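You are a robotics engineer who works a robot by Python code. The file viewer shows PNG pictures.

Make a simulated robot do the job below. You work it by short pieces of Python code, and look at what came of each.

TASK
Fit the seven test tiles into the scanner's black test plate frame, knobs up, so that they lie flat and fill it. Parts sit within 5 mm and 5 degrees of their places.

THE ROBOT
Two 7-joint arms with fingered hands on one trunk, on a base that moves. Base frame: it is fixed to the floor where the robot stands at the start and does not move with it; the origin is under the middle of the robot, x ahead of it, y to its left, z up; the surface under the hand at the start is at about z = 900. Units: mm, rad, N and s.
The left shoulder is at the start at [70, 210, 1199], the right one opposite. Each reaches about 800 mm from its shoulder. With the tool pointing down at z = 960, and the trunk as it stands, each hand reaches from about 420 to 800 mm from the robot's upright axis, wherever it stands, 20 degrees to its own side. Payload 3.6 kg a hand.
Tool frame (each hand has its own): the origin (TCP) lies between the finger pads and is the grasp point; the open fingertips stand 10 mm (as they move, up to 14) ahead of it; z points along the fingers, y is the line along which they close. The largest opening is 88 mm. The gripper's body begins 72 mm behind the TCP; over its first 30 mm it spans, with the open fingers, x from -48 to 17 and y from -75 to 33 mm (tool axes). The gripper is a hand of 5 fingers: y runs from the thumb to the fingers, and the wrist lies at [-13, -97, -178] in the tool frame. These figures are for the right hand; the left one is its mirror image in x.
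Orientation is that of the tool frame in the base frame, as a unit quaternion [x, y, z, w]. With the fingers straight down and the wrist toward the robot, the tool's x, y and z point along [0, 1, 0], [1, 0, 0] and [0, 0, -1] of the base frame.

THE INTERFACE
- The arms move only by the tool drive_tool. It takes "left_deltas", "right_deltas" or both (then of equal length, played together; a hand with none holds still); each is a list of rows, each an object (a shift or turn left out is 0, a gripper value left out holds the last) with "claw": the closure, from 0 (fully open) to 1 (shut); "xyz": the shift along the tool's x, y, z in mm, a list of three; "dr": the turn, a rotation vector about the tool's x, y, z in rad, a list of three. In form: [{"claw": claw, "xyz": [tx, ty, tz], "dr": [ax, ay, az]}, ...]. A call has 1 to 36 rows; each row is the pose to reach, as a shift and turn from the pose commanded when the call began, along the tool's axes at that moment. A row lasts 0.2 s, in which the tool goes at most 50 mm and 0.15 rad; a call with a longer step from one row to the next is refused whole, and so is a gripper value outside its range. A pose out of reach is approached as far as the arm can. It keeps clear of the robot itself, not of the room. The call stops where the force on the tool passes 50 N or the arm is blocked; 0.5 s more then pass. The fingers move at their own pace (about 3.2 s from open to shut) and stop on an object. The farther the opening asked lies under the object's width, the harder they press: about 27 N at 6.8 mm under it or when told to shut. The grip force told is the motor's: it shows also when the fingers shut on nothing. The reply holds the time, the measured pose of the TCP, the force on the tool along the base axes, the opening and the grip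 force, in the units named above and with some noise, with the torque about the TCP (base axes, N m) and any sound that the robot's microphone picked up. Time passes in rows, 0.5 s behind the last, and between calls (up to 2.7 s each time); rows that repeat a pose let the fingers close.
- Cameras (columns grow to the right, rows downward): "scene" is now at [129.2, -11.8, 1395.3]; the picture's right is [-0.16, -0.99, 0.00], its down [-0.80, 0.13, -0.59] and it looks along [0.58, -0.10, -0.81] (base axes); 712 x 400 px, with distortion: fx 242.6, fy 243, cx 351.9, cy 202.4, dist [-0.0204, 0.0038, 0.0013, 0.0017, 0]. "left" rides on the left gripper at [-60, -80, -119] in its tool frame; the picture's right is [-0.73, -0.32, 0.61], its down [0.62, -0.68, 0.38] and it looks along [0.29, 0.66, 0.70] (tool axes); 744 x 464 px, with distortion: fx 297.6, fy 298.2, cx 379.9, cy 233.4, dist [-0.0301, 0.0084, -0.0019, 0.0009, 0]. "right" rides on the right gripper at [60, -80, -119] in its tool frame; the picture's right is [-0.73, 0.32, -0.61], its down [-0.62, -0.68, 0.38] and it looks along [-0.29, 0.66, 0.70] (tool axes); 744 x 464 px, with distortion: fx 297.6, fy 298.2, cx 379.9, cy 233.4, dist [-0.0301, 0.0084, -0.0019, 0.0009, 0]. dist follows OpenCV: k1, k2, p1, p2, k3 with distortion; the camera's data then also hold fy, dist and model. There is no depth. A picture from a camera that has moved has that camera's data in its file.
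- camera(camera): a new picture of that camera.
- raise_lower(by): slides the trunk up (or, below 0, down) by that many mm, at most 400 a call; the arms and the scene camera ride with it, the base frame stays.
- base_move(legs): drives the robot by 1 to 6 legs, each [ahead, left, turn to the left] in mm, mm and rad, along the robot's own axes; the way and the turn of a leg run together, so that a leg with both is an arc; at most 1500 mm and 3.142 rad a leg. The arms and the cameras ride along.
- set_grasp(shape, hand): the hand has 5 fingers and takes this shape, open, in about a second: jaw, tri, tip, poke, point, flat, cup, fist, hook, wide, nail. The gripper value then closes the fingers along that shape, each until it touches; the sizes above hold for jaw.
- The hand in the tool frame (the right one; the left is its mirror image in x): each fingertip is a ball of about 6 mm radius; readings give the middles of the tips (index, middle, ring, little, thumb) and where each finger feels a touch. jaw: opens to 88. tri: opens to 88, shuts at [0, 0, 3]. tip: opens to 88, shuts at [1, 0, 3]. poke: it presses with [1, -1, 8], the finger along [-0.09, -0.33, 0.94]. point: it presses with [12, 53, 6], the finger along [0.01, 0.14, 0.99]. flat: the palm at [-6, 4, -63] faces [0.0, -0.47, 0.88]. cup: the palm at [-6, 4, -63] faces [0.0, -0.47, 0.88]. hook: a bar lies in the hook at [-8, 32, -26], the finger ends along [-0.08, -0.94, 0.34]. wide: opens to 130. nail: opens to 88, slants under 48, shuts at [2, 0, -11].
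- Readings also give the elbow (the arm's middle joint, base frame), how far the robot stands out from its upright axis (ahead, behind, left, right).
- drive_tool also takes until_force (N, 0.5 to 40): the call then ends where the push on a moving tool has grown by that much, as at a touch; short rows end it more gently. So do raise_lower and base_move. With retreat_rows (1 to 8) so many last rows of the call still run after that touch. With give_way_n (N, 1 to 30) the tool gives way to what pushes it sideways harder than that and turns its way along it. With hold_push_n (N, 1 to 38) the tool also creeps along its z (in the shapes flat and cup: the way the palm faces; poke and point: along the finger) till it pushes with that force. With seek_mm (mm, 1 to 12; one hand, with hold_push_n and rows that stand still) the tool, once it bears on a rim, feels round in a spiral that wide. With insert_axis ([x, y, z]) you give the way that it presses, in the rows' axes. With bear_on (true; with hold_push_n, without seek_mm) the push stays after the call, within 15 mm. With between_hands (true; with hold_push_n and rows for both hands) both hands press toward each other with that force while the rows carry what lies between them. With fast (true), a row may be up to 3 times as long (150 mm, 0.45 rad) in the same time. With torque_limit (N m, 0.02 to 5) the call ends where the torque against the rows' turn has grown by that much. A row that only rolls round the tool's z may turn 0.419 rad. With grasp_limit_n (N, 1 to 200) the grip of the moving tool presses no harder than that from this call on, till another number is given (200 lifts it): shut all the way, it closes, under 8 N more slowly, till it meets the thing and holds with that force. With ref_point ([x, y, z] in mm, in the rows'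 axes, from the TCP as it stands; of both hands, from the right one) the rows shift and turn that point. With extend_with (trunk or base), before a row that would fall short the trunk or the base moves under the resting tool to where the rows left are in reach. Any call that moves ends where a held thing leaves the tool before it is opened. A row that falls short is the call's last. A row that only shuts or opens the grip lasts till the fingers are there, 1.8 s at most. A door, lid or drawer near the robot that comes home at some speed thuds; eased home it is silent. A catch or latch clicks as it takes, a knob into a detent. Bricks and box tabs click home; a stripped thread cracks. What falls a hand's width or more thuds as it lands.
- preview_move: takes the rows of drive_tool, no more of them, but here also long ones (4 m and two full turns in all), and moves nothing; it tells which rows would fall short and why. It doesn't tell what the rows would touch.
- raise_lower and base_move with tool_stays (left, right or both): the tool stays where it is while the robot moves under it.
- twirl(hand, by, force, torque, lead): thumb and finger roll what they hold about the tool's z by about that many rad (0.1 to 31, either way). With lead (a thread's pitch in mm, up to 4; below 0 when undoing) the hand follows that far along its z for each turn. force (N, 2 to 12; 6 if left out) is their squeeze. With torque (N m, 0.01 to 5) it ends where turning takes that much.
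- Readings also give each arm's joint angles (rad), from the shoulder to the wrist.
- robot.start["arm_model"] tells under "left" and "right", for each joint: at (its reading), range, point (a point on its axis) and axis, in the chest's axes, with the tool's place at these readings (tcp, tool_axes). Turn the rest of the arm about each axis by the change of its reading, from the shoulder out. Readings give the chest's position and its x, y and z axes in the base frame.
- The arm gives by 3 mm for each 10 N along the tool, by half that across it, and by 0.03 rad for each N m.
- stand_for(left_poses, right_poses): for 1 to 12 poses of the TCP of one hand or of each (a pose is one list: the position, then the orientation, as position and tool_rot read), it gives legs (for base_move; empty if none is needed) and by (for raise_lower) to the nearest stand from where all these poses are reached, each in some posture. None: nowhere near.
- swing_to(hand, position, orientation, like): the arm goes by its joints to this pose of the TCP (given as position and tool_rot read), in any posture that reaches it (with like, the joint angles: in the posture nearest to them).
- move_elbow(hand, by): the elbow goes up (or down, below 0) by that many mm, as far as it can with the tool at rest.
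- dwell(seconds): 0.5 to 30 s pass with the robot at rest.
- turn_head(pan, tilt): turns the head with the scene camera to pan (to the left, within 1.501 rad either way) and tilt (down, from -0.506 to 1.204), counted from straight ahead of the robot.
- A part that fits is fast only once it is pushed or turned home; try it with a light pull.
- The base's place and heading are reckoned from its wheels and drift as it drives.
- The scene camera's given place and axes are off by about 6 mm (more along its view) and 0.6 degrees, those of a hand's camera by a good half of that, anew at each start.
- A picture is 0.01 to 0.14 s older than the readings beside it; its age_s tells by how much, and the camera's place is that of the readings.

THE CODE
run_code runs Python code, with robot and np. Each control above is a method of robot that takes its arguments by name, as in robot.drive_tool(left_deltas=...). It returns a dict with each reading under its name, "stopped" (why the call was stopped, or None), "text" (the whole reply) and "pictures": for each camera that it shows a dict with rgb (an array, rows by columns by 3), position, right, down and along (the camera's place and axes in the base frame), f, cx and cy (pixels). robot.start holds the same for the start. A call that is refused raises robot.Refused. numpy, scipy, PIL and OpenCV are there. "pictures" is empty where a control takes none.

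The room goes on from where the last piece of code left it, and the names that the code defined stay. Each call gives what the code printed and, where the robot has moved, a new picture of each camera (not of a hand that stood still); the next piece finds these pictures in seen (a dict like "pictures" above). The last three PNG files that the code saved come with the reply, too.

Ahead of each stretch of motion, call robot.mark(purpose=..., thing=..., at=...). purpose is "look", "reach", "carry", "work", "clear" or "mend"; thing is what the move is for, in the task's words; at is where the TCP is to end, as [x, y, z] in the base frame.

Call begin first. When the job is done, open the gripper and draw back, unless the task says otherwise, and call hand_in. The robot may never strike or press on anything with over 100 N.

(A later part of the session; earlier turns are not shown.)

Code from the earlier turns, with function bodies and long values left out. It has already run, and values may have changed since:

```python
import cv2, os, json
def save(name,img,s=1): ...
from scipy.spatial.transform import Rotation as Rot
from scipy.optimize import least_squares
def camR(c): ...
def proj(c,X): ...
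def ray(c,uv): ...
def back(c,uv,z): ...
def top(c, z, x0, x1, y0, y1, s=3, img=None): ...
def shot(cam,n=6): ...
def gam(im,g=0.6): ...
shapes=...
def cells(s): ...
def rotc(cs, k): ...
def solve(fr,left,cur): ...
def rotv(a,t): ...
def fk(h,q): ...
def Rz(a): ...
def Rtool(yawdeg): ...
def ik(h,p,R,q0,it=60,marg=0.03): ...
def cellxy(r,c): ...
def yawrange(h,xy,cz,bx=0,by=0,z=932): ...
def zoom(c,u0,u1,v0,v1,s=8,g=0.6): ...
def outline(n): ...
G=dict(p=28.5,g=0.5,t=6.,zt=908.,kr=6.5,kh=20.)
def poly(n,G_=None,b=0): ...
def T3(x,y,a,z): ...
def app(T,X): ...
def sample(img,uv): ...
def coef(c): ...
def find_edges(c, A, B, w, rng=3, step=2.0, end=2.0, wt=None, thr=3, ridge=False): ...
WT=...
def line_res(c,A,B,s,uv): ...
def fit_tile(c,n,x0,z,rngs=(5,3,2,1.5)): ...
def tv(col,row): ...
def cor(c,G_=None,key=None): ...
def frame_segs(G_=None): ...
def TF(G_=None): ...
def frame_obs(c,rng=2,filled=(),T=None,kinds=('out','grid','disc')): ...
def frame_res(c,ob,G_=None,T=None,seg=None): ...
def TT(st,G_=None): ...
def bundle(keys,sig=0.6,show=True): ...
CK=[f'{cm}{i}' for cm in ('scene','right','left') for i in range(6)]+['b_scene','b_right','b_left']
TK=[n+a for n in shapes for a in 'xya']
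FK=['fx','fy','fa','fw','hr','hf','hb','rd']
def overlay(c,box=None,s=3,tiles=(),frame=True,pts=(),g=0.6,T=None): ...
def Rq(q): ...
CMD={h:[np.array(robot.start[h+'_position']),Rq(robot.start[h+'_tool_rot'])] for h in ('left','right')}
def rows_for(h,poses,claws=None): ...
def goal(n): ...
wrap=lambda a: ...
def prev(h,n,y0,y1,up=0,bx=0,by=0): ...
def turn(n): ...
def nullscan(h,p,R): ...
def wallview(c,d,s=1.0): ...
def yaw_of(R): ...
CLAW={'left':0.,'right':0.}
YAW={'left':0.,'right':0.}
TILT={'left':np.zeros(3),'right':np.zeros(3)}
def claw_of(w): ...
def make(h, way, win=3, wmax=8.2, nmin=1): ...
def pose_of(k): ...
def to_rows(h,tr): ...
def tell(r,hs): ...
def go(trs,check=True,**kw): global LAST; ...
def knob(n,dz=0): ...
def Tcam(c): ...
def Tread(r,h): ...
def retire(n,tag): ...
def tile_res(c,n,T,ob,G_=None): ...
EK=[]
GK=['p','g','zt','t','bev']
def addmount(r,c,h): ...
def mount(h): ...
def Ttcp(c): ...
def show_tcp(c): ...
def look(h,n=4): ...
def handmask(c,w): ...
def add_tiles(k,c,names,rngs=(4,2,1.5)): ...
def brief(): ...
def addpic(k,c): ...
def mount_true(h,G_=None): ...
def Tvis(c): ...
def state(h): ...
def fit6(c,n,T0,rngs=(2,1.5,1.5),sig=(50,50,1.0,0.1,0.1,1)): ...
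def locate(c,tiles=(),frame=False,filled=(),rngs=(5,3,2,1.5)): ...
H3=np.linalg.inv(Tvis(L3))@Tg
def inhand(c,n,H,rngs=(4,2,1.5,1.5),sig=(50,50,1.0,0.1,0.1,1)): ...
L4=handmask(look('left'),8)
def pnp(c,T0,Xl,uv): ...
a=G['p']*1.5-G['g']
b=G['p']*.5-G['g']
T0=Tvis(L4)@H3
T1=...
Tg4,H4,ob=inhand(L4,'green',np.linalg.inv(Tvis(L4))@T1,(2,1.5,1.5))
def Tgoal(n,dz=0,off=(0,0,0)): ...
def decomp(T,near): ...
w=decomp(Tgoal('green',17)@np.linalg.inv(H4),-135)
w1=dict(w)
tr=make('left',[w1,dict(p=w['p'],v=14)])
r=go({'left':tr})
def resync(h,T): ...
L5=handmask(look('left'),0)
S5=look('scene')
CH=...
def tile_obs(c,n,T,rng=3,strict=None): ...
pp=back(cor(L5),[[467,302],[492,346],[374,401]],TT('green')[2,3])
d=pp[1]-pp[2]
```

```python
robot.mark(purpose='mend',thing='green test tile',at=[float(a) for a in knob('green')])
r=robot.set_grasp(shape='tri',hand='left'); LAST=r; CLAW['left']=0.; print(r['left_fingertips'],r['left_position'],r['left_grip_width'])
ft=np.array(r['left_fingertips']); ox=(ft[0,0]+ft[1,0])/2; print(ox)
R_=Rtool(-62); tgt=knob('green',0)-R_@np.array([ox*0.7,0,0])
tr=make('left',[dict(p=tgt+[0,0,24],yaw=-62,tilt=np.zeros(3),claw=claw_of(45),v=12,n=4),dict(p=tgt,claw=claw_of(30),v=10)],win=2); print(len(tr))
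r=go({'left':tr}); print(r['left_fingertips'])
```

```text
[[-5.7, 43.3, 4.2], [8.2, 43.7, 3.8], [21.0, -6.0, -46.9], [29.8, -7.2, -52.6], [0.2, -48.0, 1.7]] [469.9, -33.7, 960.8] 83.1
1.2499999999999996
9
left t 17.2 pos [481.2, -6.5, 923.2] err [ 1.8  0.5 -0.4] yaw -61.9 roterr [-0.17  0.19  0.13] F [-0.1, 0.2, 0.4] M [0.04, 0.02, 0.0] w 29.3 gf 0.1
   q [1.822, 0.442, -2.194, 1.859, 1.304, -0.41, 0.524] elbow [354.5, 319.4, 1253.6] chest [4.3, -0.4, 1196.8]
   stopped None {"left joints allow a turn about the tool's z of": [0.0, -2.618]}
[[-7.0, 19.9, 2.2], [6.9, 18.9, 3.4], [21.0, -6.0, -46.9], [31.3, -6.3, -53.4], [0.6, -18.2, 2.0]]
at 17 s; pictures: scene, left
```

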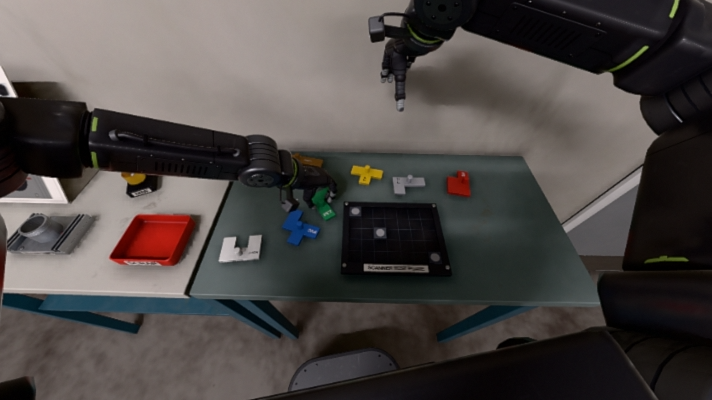

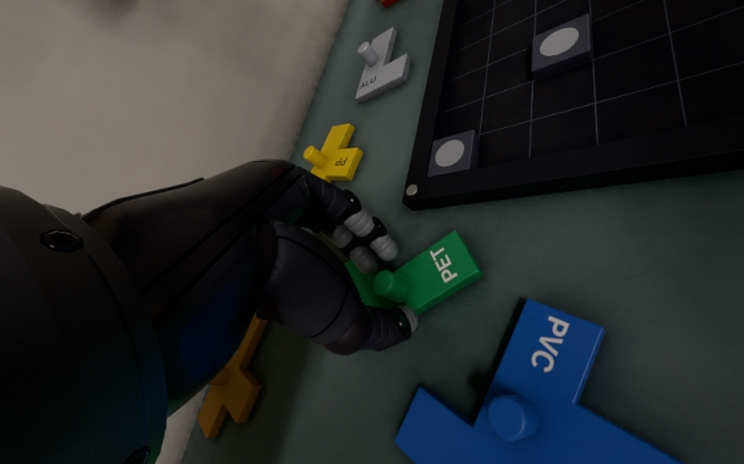

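```python
L6=handmask(look('left'),30); addpic('L6',L6); locate(L6,['brown','blue','grey','red','yellow','green'],True)
print('tile in tool',(np.linalg.inv(Tvis(L6))@TT('green'))[:3,3])
save('a.png',overlay(cor(L6),(300,500,200,400),6,[(n,TT(n)) for n in shapes],pts=app(Tvis(L6),LAST['left_fingertips']),g=0.45))
```

```text
tcp [479.98  -8.46 923.51] minus cmd [ 0.58 -1.47 -0.14] rot [-0.02  0.28  0.14]
L6 shift [-0.68  2.03  0.18] [-0.09  0.05  0.03] n {'brown': 123, 'blue': 91, 'grey': 103, 'red': 5, 'yellow': 95, 'green': 60} 308 rms 0.17
tile in tool [ 0.8037  0.3114 13.1774]
at 17 s; pictures: a.png
```

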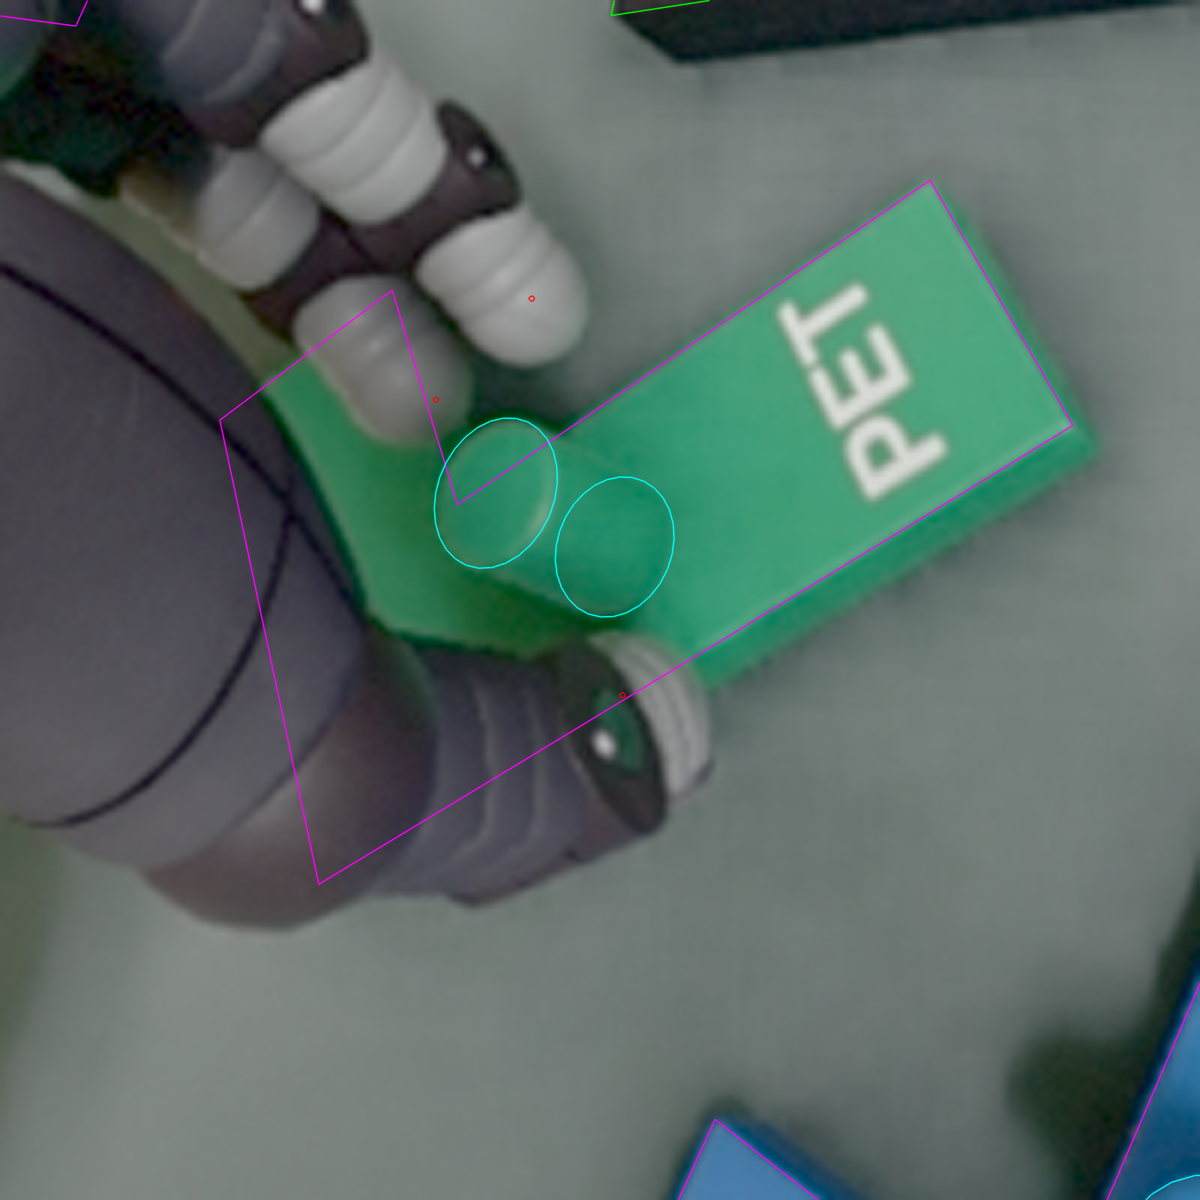

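```python
k=state('left'); k[:3]+=CMD['left'][1]@np.array([0.4,0,1.0]); k[4]=1
r=go({'left':np.array([k]*5)},grasp_limit_n=8); print(r['left_fingertips'])
```

```text
left t 18.8 pos [480.5, -5.1, 922.8] err [0.7 1.7 0.2] yaw -61.9 roterr [-0.19  0.31  0.13] F [-0.8, -0.1, 1.7] M [-0.03, 0.0, -0.02] w 1.7 gf 6.0
   q [1.82, 0.442, -2.196, 1.854, 1.309, -0.408, 0.518] elbow [353.0, 322.7, 1253.4] chest [4.2, -0.4, 1196.8]
   stopped None {'left_mean force': [0.12, -0.27, 0.17], 'left_touch': [[-4.1, 2.1, 2.5], [5.5, 3.6, 2.1], None, None, [1.6, -7.6, 3.0]], 'right_mean force': [-0.15, 0.0, 0.04], "left joints allow a turn about the tool's z of": [0.0, -2.618]}
[[-6.6, 4.2, 3.7], [8.2, 8.4, 3.1], [21.4, -6.2, -50.5], [30.1, -6.9, -54.6], [1.4, -12.2, 3.2]]
at 19 s; pictures: scene, left
```

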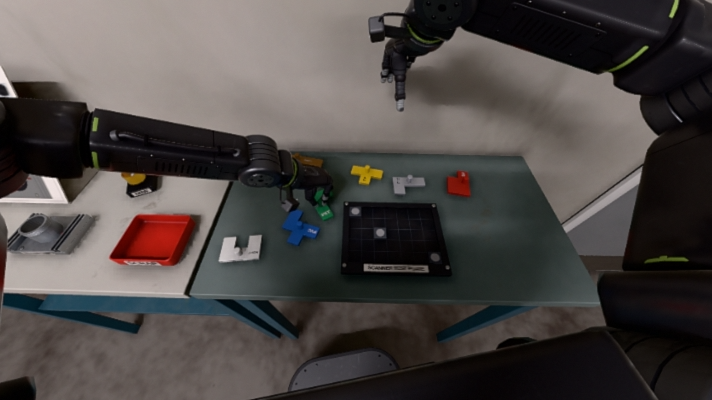

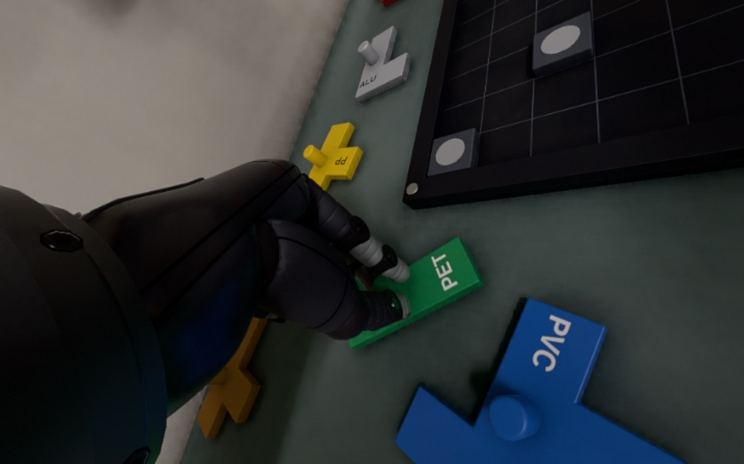

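```python
def handmask(c,w):
    h=c['cam']; m=np.zeros((464,744),np.uint8)
    pl=np.array([[0,180],[80,205],[200,170],[280,150],[330,182],[360,225],[362,300],[366,340+w*.5],[335,346+w*.55],[255,325],[165,425],[150,464],[0,464]])
    if h=='right': pl=np.c_[760-pl[:,0],pl[:,1]+3]
    cv2.fillPoly(m,[pl.astype(np.int32)],1); cc=cor(c); T=Tvis(c); y=w/2+6
    for a,b,r0,r1 in (([7,y,3],[7,y+10,-22],7.5,9),([7,y+10,-22],[7,y+8,-50],9,11),([-7,y,3],[-7,y+10,-22],7.5,9),([-7,y+10,-22],[-7,y+8,-50],9,11),([0,-y,3],[0,-y-8,-14],8.5,9),([0,-y-8,-14],[0,-y-14,-40],9,12)):
        for s in np.linspace(0,1,8):
            X=app(T,np.array(a)*(1-s)+np.array(b)*s); u=proj(cc,X); cv2.circle(m,(int(u[0]),int(u[1])),int((r0*(1-s)+r1*s)*300/((X-cc['position'])@cc['along'])+1),1,-1)
    c['mask']=m>0; return c
L7=handmask(look('left'),10); addpic('L7',L7); locate(L7,['brown','blue','grey','yellow'],True)
Tg,H7,ob=inhand(L7,'green',np.linalg.inv(Tvis(L7))@TT('green'),(6,4,2,1.5,1.5))
save('a.png',overlay(cor(L7),(300,500,200,400),6,[('green',Tg)],pts=app(Tvis(L7),LAST['left_fingertips']),g=0.45))
```

```text
tcp [481.07  -5.74 922.32] minus cmd [ 1.32  1.06 -0.32] rot [-0.17  0.3   0.24]
L7 shift [-1.06 -0.55  0.7 ] [-0.06 -0.01 -0.12] n {'brown': 124, 'blue': 91, 'grey': 103, 'yellow': 98} 304 rms 0.16
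green pos [481.18  -4.   910.12] yaw -159.79 tilt [-0.14 -0.67] sd [0.19 0.21 0.58] [0.52 0.68 0.31] n 91 med 0.06
  in tool [ 2.24 -1.6  12.95] change [ 2.11 -1.8   0.51] [-0.4   0.54  3.3 ]
at 19 s; pictures: a.png
```

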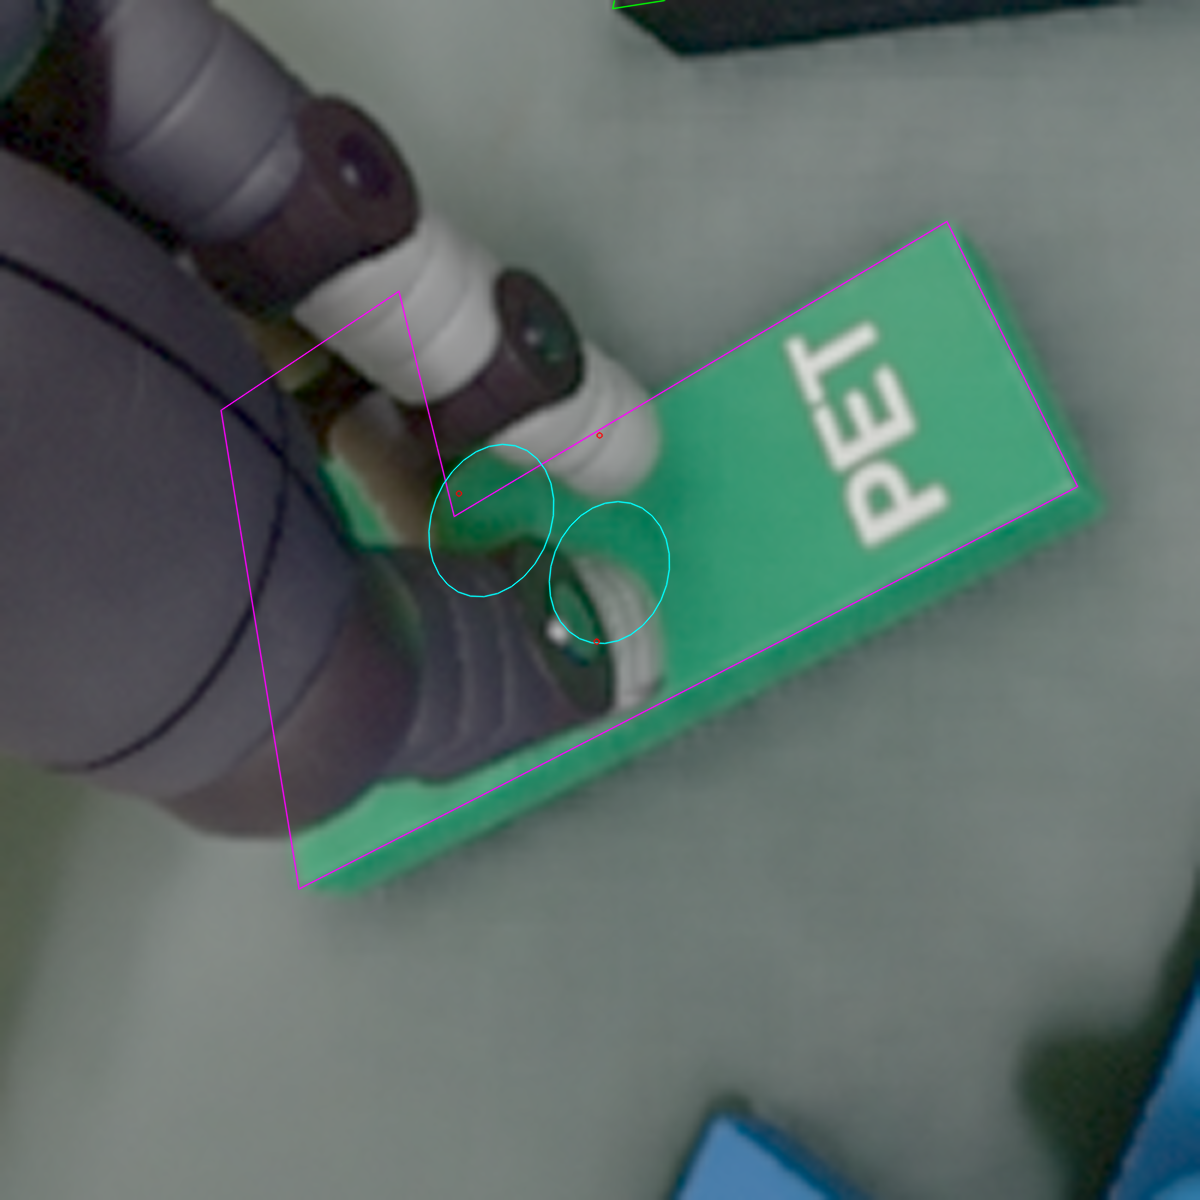

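```python
w=decomp(Tgoal('green',14)@np.linalg.inv(H7),-95); w['tilt']=np.zeros(3); print(w)
robot.mark(purpose='carry',thing='green test tile',at=[float(a) for a in w['p']-[0,0,14]])
w1=dict(w); w1['p']=w['p']+[0,0,8]; w1['v']=25
tr=make('left',[dict(p=CMD['left'][0]+[0,0,28],v=10),w1,dict(p=w['p'],v=8)],win=2); print(len(tr))
r=go({'left':tr}); print(r['left_fingertips'])
```

```text
{'p': array([ 410.6888, -106.3893,  943.5556]), 'yaw': np.float64(-93.04073988659007), 'tilt': array([0., 0., 0.])}
11
left t 21.6 pos [412.3, -106.7, 942.3] err [ 1.6 -0.3 -1.3] yaw -92.9 roterr [-0.22  0.35  0.18] F [-0.3, 0.2, -0.3] M [0.01, 0.01, 0.01] w 4.9 gf 7.7
   q [1.723, 0.237, -1.988, 1.765, 1.82, -0.534, -0.26] elbow [371.7, 256.8, 1231.3] chest [3.2, -2.1, 1198.5]
   stopped None {'left_touch': [[-4.0, 4.2, 4.3], [5.0, 5.3, 3.4], None, None, [0.3, -6.0, 1.9]], "left joints allow a turn about the tool's z of": [1.396, 0.0]}
[[-6.8, 5.0, 2.9], [8.2, 8.4, 3.1], [20.8, -3.8, -55.1], [30.3, -5.3, -59.2], [0.1, -10.1, 2.1]]
at 22 s; pictures: scene, left
```

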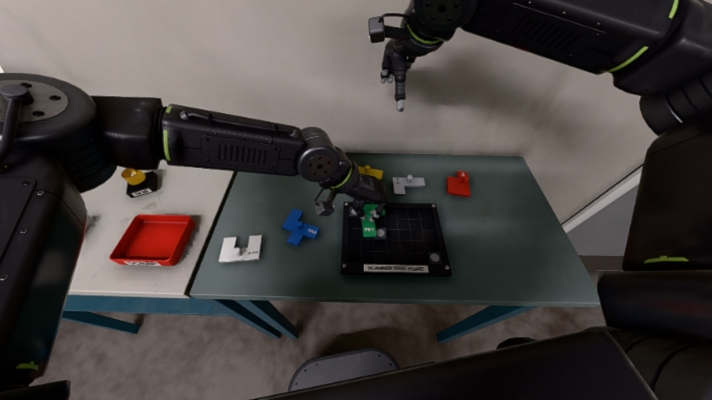

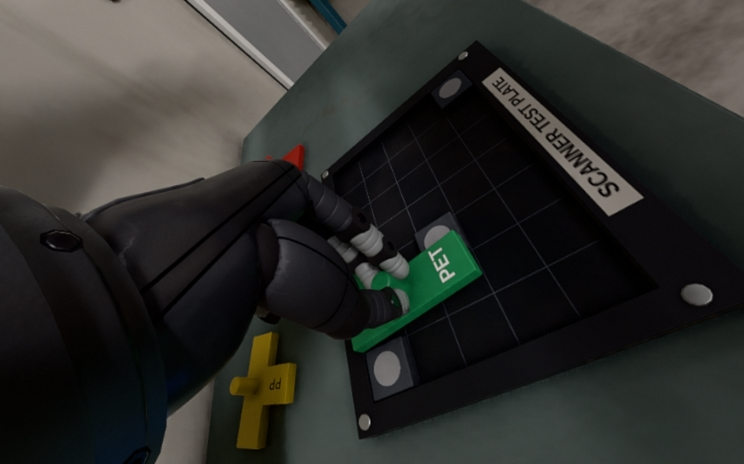

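```python
def report(n,T):
    Tq=Tgoal(n); Rf=Rz(G['fa']); d=Rf.T@(T[:3,3]-Tq[:3,3]); rv=np.degrees(Rf.T@Rot.from_matrix(T[:3,:3]@Tq[:3,:3].T).as_rotvec())
    Pb=poly(n)-[0,0,G['t']]; e=(app(T,Pb)-app(Tq,Pb))@Rf
    print(f'  {n} off (frame axes)',d.round(2),'rot',rv.round(2),'bottom corners x',e[:,0].min().round(2),e[:,0].max().round(2),'y',e[:,1].min().round(2),e[:,1].max().round(2),'z',e[:,2].min().round(2),e[:,2].max().round(2))
def vis_err(c):
    h=c['cam']; T=Tvis(c); print('  seen tcp',T[:3,3].round(2),'minus cmd',(T[:3,3]-CMD[h][0]).round(2),'rot',np.degrees(Rot.from_matrix(T[:3,:3]@CMD[h][1].T).as_rotvec()).round(2))
def mask_tile(c,n,T,grow=5):
    m=np.zeros(c['rgb'].shape[:2],np.uint8); cc=cor(c)
    for z in (0,-3.5,-7): cv2.fillPoly(m,[proj(cc,app(T,poly(n)+[0,0,z])).round().astype(np.int32)],1)
    kn=proj(cc,app(T,np.array([[G['kr']*np.cos(a),G['kr']*np.sin(a),z] for z in (0,G['kh']) for a in np.linspace(0,6.28,24)])))
    cv2.fillPoly(m,[cv2.convexHull(kn.round().astype(np.int32))],1)
    return cv2.dilate(m,np.ones((2*grow+1,2*grow+1),np.uint8))>0
NP=[10]
def held_look(h,n,H,tiles,filled=(),rngs=(6,4,2,1.5,1.5),box=None,s=4):
    c=look(h); NP[0]+=1; addpic(f'{h[0].upper()}{NP[0]}',c); handmask(c,10); m0=c['mask']; c['mask']=m0|mask_tile(c,n,Tvis(c)@H,7)
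    locate(c,tiles,True,filled); c['mask']=m0; vis_err(c)
    T,H2,ob=inhand(c,n,H,rngs); report(n,T)
    box=box or ((260,600,120,420) if h=='left' else (160,500,120,420))
    save('a.png',overlay(cor(c),box,s,[(n,T)]+[(t_.rstrip('@'),TT(t_)) for t_ in tiles],g=0.45)); return c,T,H2
c,Tg,H8=held_look('left','green',H7,['grey','red','yellow'])
```

```text
tcp [ 410.44 -106.65  942.81] minus cmd [-0.25 -0.26 -0.75] rot [-0.19  0.41  0.15]
L11 shift [-0.71  0.72 -0.07] [ 0.02  0.06 -0.04] n {'grey': 0, 'red': 38, 'yellow': 134} 430 rms 0.14
  seen tcp [ 409.89 -105.97  942.83] minus cmd [-0.8   0.42 -0.73] rot [-0.21  0.33  0.15]
green pos [ 410.87 -104.92  930.82] yaw 173.73 tilt [3.4  2.25] sd [0.09 0.33 0.63] [0.44 0.61 0.33] n 97 med 0.06
  in tool [ 0.99 -1.14 11.99] change [-1.25  0.46 -0.95] [ 3.98 -2.78 -4.49]
  green off (frame axes) [-1.91 -0.49 14.23] rot [3.03 2.73 4.61] bottom corners x -3.5 0.94 y -3.56 3.43 z 10.11 16.87
at 22 s; pictures: a.png
```

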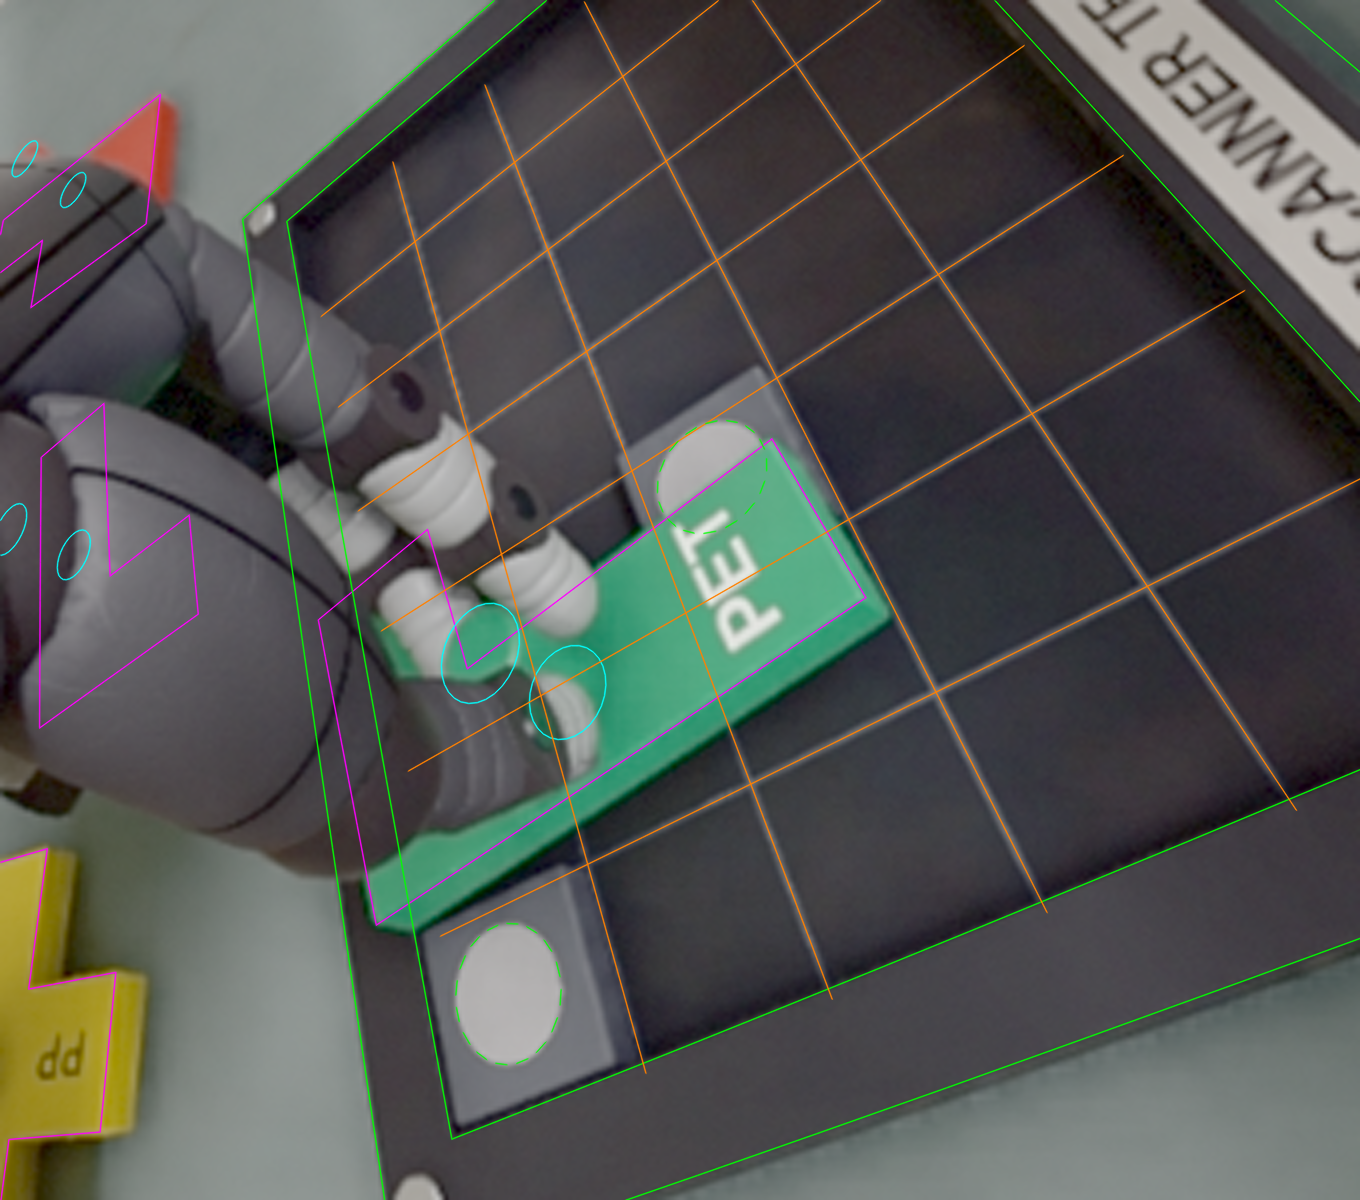

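```python
def Tcmd(h):
    T=np.eye(4); T[:3,:3]=CMD[h][1]; T[:3,3]=CMD[h][0]; return T
def aim(h,Tnow,Twant): return decomp(Twant@np.linalg.inv(Tnow)@Tcmd(h),YAW[h])
w=aim('left',Tg,Tgoal('green',9.5,(-1,0,0))); print(w); w['v']=3
r=go({'left':make('left',[w],win=1.5)}); print(r['left_fingertips'])
```

```text
{'p': array([ 411.1202, -105.2645,  938.8688]), 'yaw': np.float64(-97.64775518451358), 'tilt': array([-0.0623, -0.0343, -0.    ])}
left t 23.0 pos [412.7, -103.8, 938.5] err [ 1.6  1.5 -0.4] yaw -98.0 roterr [-0.12 -0.09 -0.27] F [0.4, -1.0, -0.1] M [0.02, -0.01, 0.01] w 5.0 gf 7.4
   q [1.66, 0.281, -1.948, 1.766, 1.829, -0.527, -0.422] elbow [372.3, 270.5, 1212.9] chest [3.3, -2.1, 1198.5]
   stopped None {'left_touch': [[-3.9, 3.2, 3.8], [5.1, 5.6, 3.1], None, None, [0.7, -6.1, 2.2]], "left joints allow a turn about the tool's z of": [1.571, 0.0]}
[[-6.8, 5.0, 2.9], [7.1, 7.9, 2.6], [20.8, -3.8, -55.1], [30.3, -5.3, -59.2], [-0.7, -10.7, 2.1]]
at 23 s; pictures: scene, left
```

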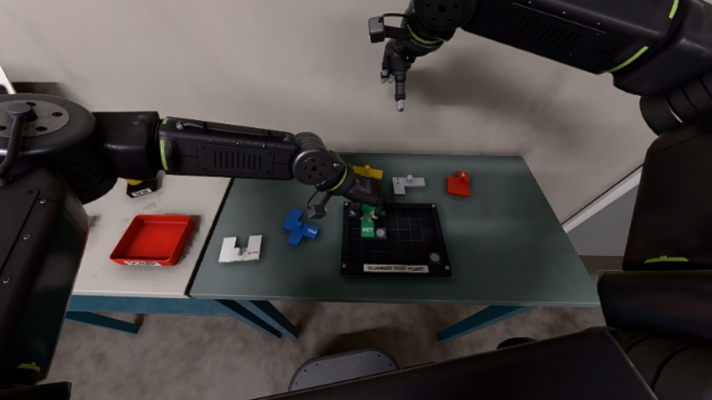

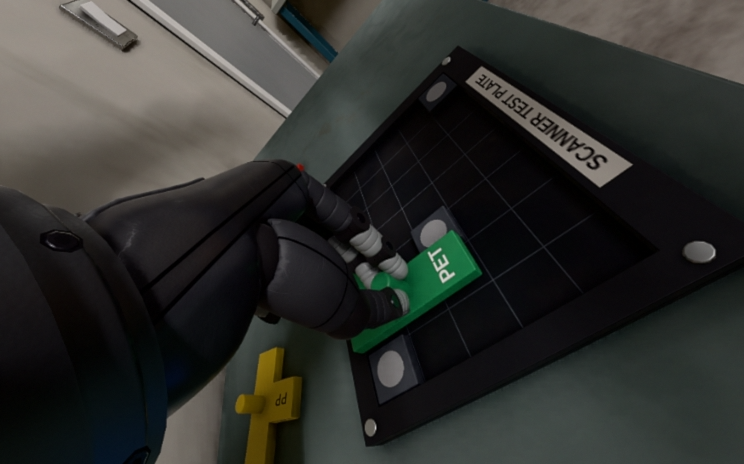

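```python
c,Tg,H9=held_look('left','green',H8,['red','yellow'])
```

```text
tcp [ 413.26 -105.17  937.13] minus cmd [ 2.14  0.1  -1.74] rot [ 0.07  0.09 -0.1 ]
L12 shift [-1.84  0.62  1.23] [-0.13  0.13 -0.01] n {'red': 0, 'yellow': 120} 405 rms 0.15
  seen tcp [ 411.42 -104.92  938.69] minus cmd [ 0.3   0.35 -0.18] rot [-0.11  0.05 -0.13]
green pos [ 413.03 -104.35  927.04] yaw 168.95 tilt [-0.19  0.29] sd [0.1  0.37 0.62] [0.46 0.61 0.34] n 98 med 0.07
  in tool [ 1.04 -1.47 11.63] change [ 0.04 -0.33 -0.36] [-0.34 -0.54 -0.2 ]
  green off (frame axes) [ 0.11  0.48 10.45] rot [-0.24  0.25 -0.1 ] bottom corners x 0.0 0.1 y 0.38 0.52 z 10.22 10.69
at 23 s; pictures: a.png
```

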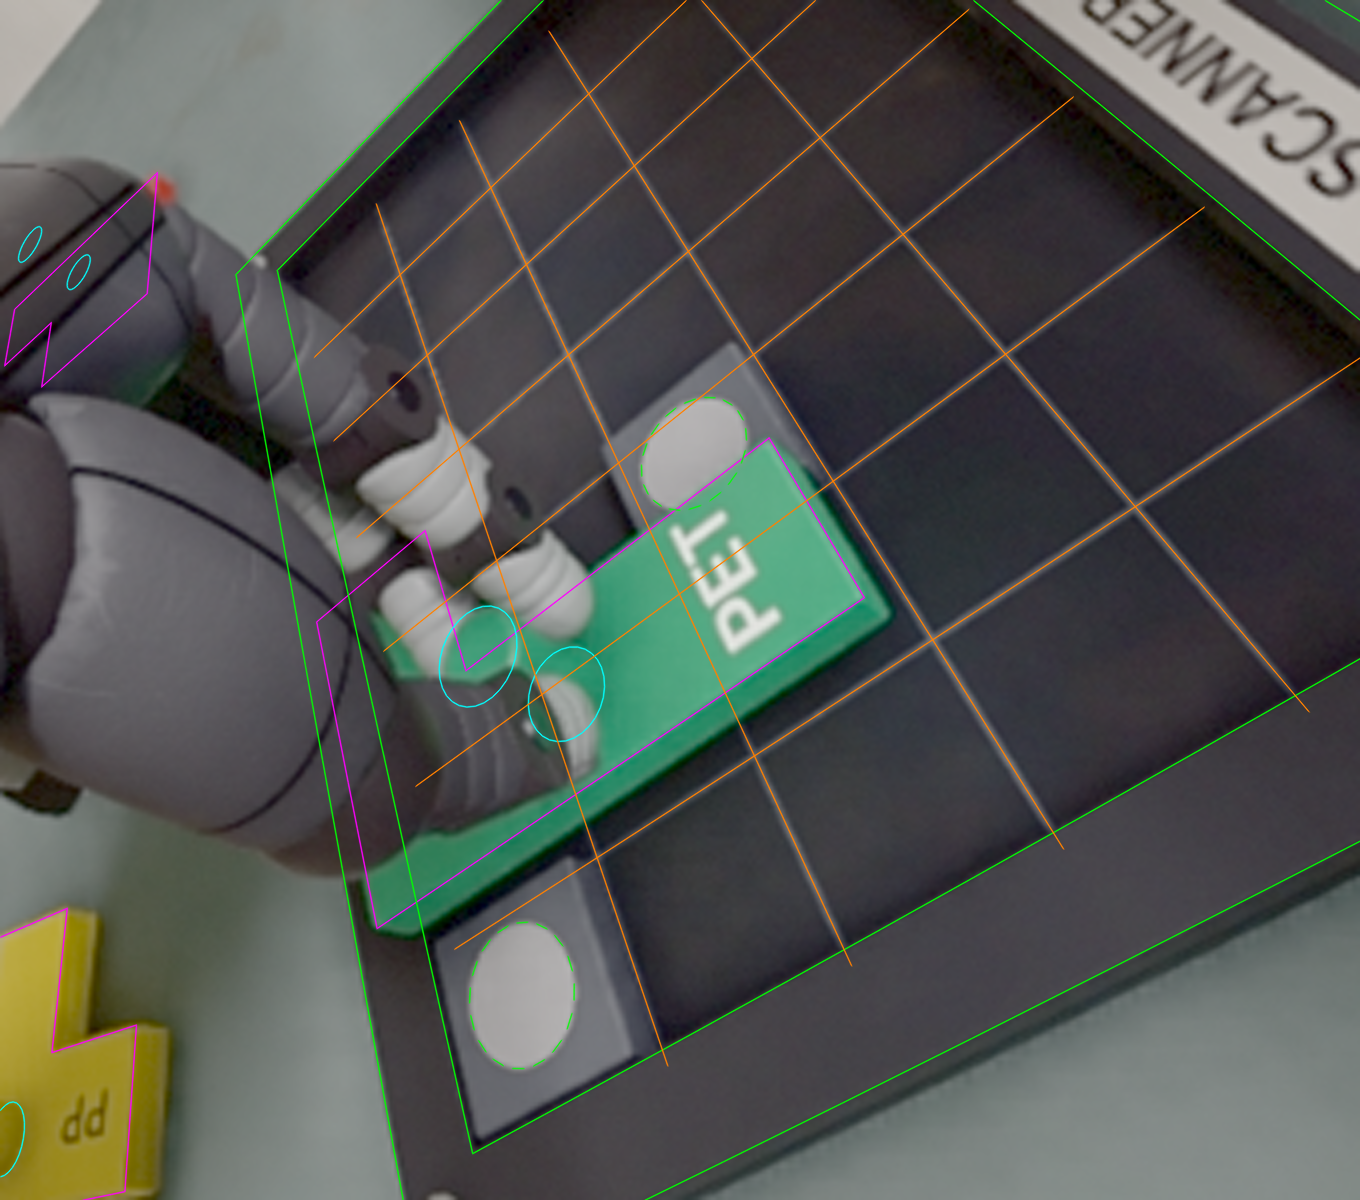

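```python
def ftop(c,z,r0=-1.2,r1=5.2,c0=-1.2,c1=7.2,s=6,lines=True,g=0.45):
    p=G['p']; xs=-np.arange(r0*p,r1*p,1/s); ys=-np.arange(c0*p,c1*p,1/s); X,Y=np.meshgrid(xs,ys,indexing='ij')
    uv=proj(c,app(TF(),np.stack([X,Y,np.full_like(X,z)],-1))).astype(np.float32)
    im=np.ascontiguousarray(np.clip(gam(cv2.remap(c['rgb'].astype(np.float32),uv[...,0],uv[...,1],cv2.INTER_CUBIC),g),0,255).astype(np.uint8))
    if lines:
        for i in range(6):
            v=int(round((i-.5-r0)*p*s))
            if 0<=v<im.shape[0]: im[v,::4]=(0,255,0)
        for i in range(8):
            u=int(round((i-.5-c0)*p*s))
            if 0<=u<im.shape[1]: im[::4,u]=(0,255,0)
    return im
save('b.png',ftop(cor(c),G['hr']+.3,-1.2,1.5,-1.2,1.2,14,g=0.35))
def fv(x,y,z=0): return Rz(G['fa'])@np.array([x,y,z])
p0=CMD['left'][0].copy()
tr=make('left',[dict(p=p0+fv(-0.6,-0.3,-2),v=2),dict(p=p0+fv(-0.6,-0.3,-7),v=2.5),dict(p=p0+fv(-0.1,-0.3,-10.6),v=2.5)],win=1); print(len(tr))
r=go({'left':tr},until_force=4); print(r['left_fingertips'])
```

```text
6
left t 24.6 pos [412.4, -103.9, 928.0] err [ 1.4  1.6 -0.3] yaw -98.0 roterr [-0.01 -0.1  -0.27] F [0.6, -0.9, -0.5] M [0.01, 0.03, 0.03] w 5.0 gf 8.2
   q [1.642, 0.278, -1.958, 1.763, 1.812, -0.513, -0.421] elbow [372.0, 264.4, 1209.8] chest [3.2, -2.1, 1198.5]
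   stopped None {'left_touch': [[-4.5, 3.5, 4.3], [5.0, 5.6, 3.3], None, None, [1.2, -5.2, 1.2]], "left joints allow a turn about the tool's z of": [1.571, 0.0]}
[[-6.8, 5.0, 2.9], [7.1, 7.9, 2.6], [20.8, -3.8, -55.1], [30.3, -5.3, -59.2], [-0.7, -10.7, 2.1]]
at 25 s; pictures: scene, left, b.png
```

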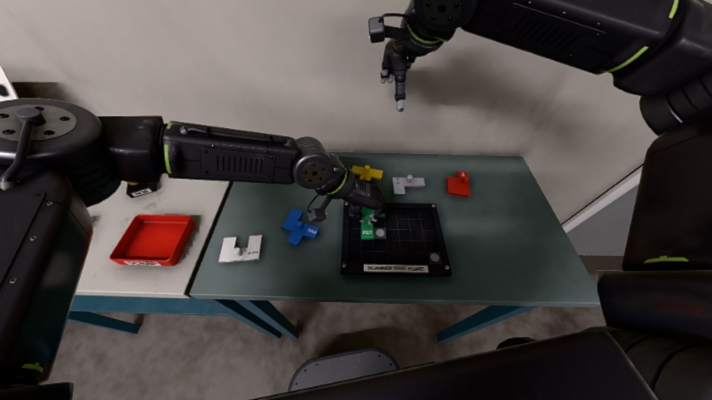

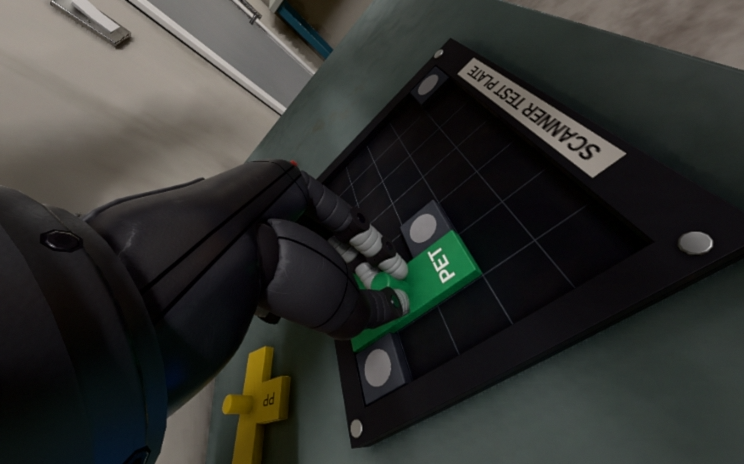

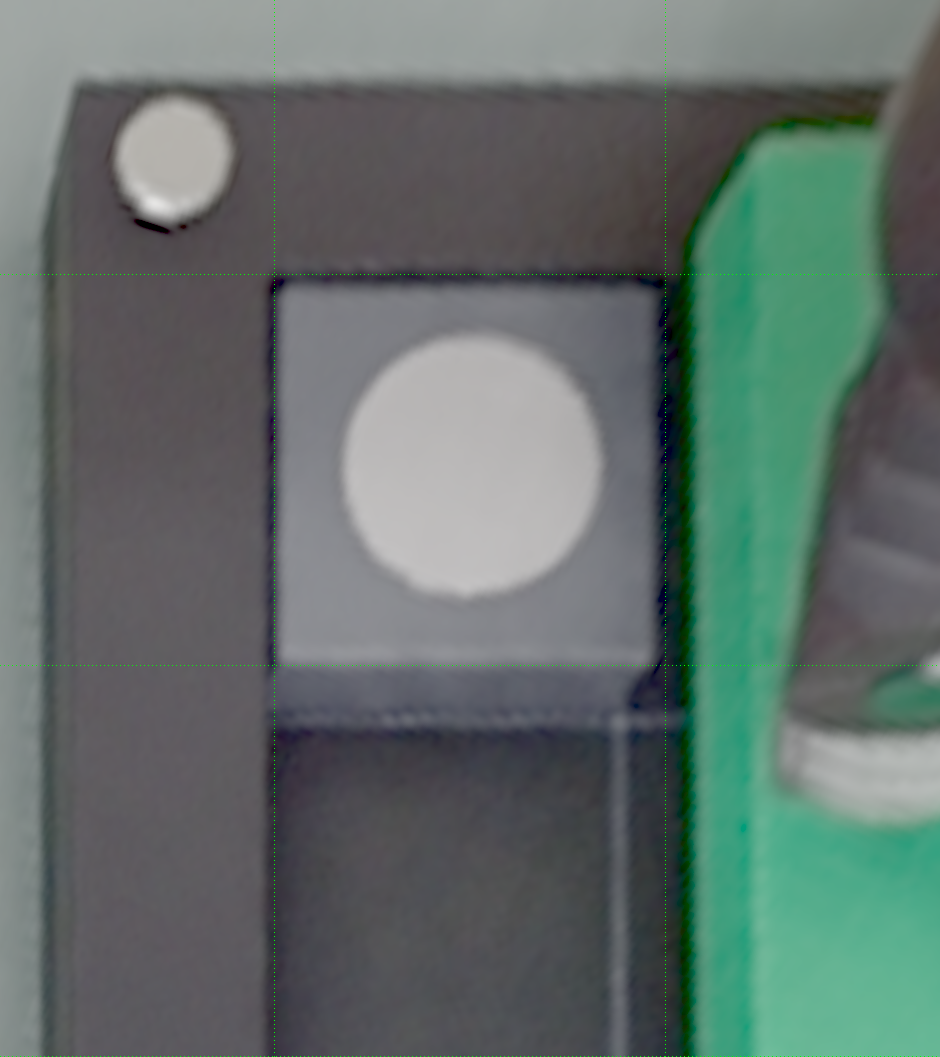

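```python
c,Tg,H10=held_look('left','green',H9,['yellow'])
```

```text
tcp [ 412.18 -104.27  929.29] minus cmd [1.21 1.27 1.02] rot [-0.02  0.08 -0.26]
L13 shift [-1.86 -0.15  0.11] [-0.03  0.03  0.02] n {'yellow': 118} 396 rms 0.13
  seen tcp [ 410.32 -104.5   929.47] minus cmd [-0.65  1.04  1.2 ] rot [-0.07  0.09 -0.25]
green pos [ 411.85 -104.28  917.72] yaw 169.35 tilt [-1.01 -0.67] sd [0.09 0.39 0.63] [0.52 0.99 0.57] n 77 med 0.05
  in tool [ 1.01 -1.12 11.76] change [-0.03  0.35  0.13] [-0.69  1.13 -0.48]
  green off (frame axes) [-1.07  0.32  1.13] rot [-0.86 -0.84  0.29] bottom corners x -1.03 -0.76 y 0.0 0.44 z 0.32 2.36
at 25 s; pictures: a.png
```

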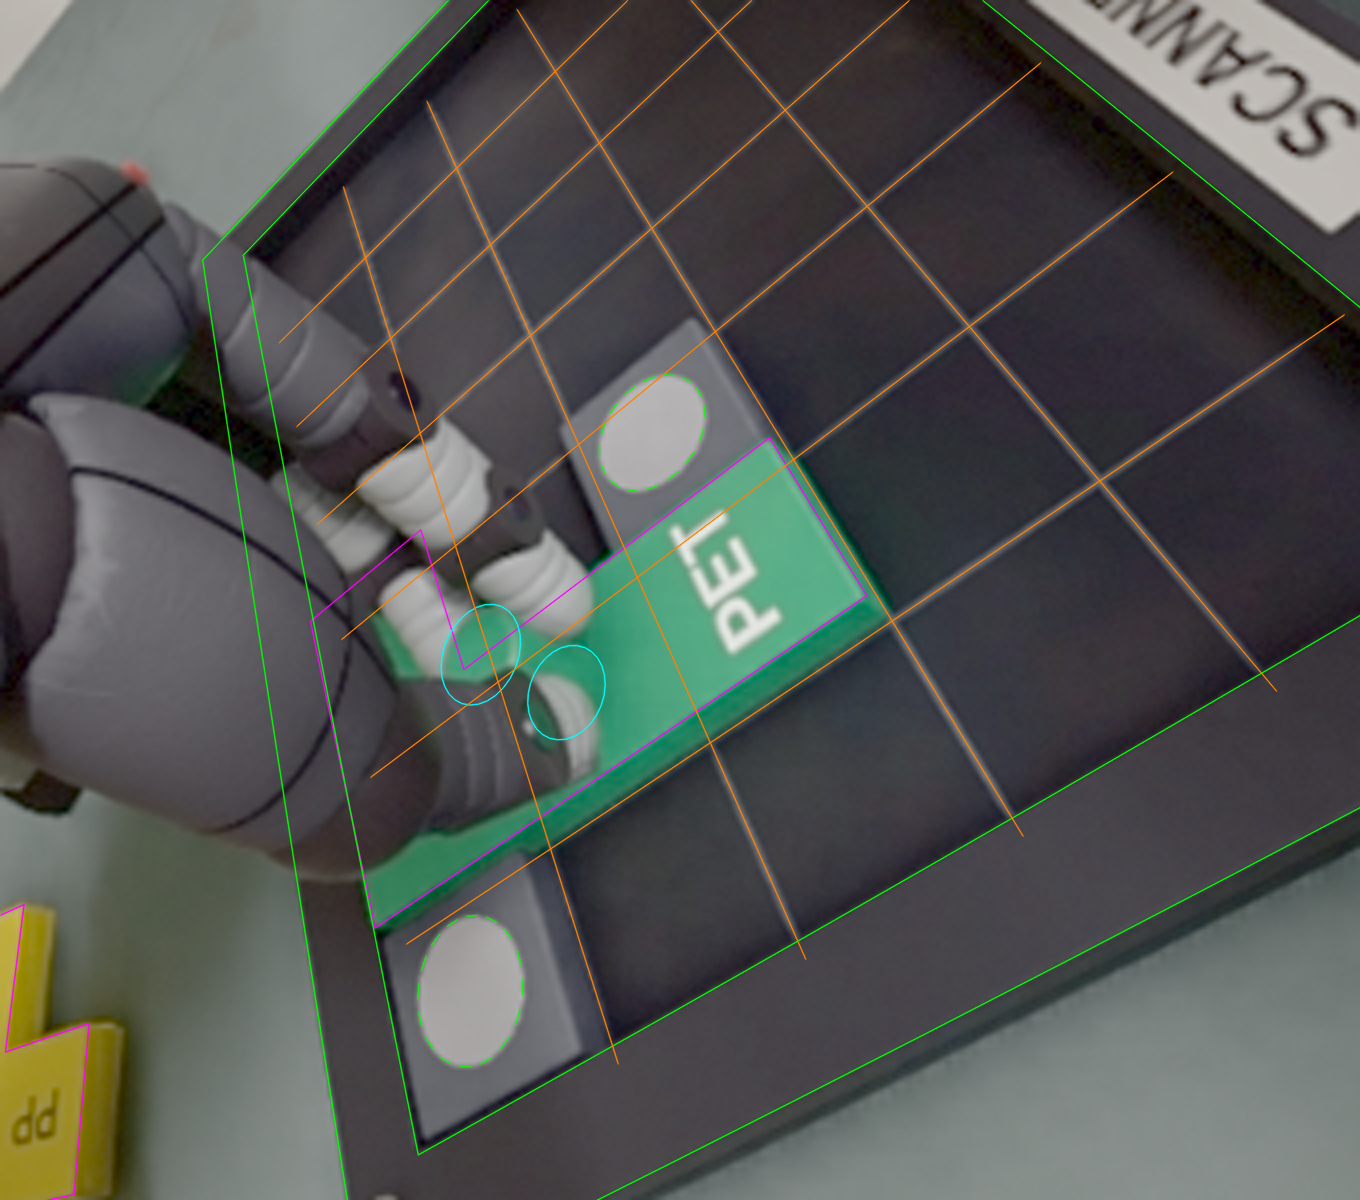

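```python
G['fw']+=G['fc']; G['fc']=0.
k=state('left'); k[:3]+=fv(1.1,-0.2,-1.2); k2=k.copy(); k2[4]=claw_of(26)
r=go({'left':np.array([k,k,k2,k2])}); print(r['left_fingertips'])
```

```text
left t 26.5 pos [413.6, -106.0, 927.5] err [ 1.6 -0.1  0.4] yaw -98.0 roterr [-0.12 -0.09 -0.27] F [-0.7, -0.4, -0.1] M [0.0, 0.0, 0.0] w 26.2 gf 0.1
   q [1.635, 0.276, -1.957, 1.752, 1.813, -0.517, -0.429] elbow [372.4, 270.1, 1205.5] chest [3.2, -2.1, 1198.5]
   stopped None {'left_mean force': [0.0, 0.1, 0.64], 'right_mean force': [-0.19, 0.03, -0.15], "left joints allow a turn about the tool's z of": [1.571, 0.0]}
[[-7.7, 18.9, 3.8], [6.8, 19.0, 3.0], [21.1, -5.5, -47.9], [31.3, -7.2, -54.5], [0.2, -20.2, 2.3]]
at 27 s; pictures: scene, left
```

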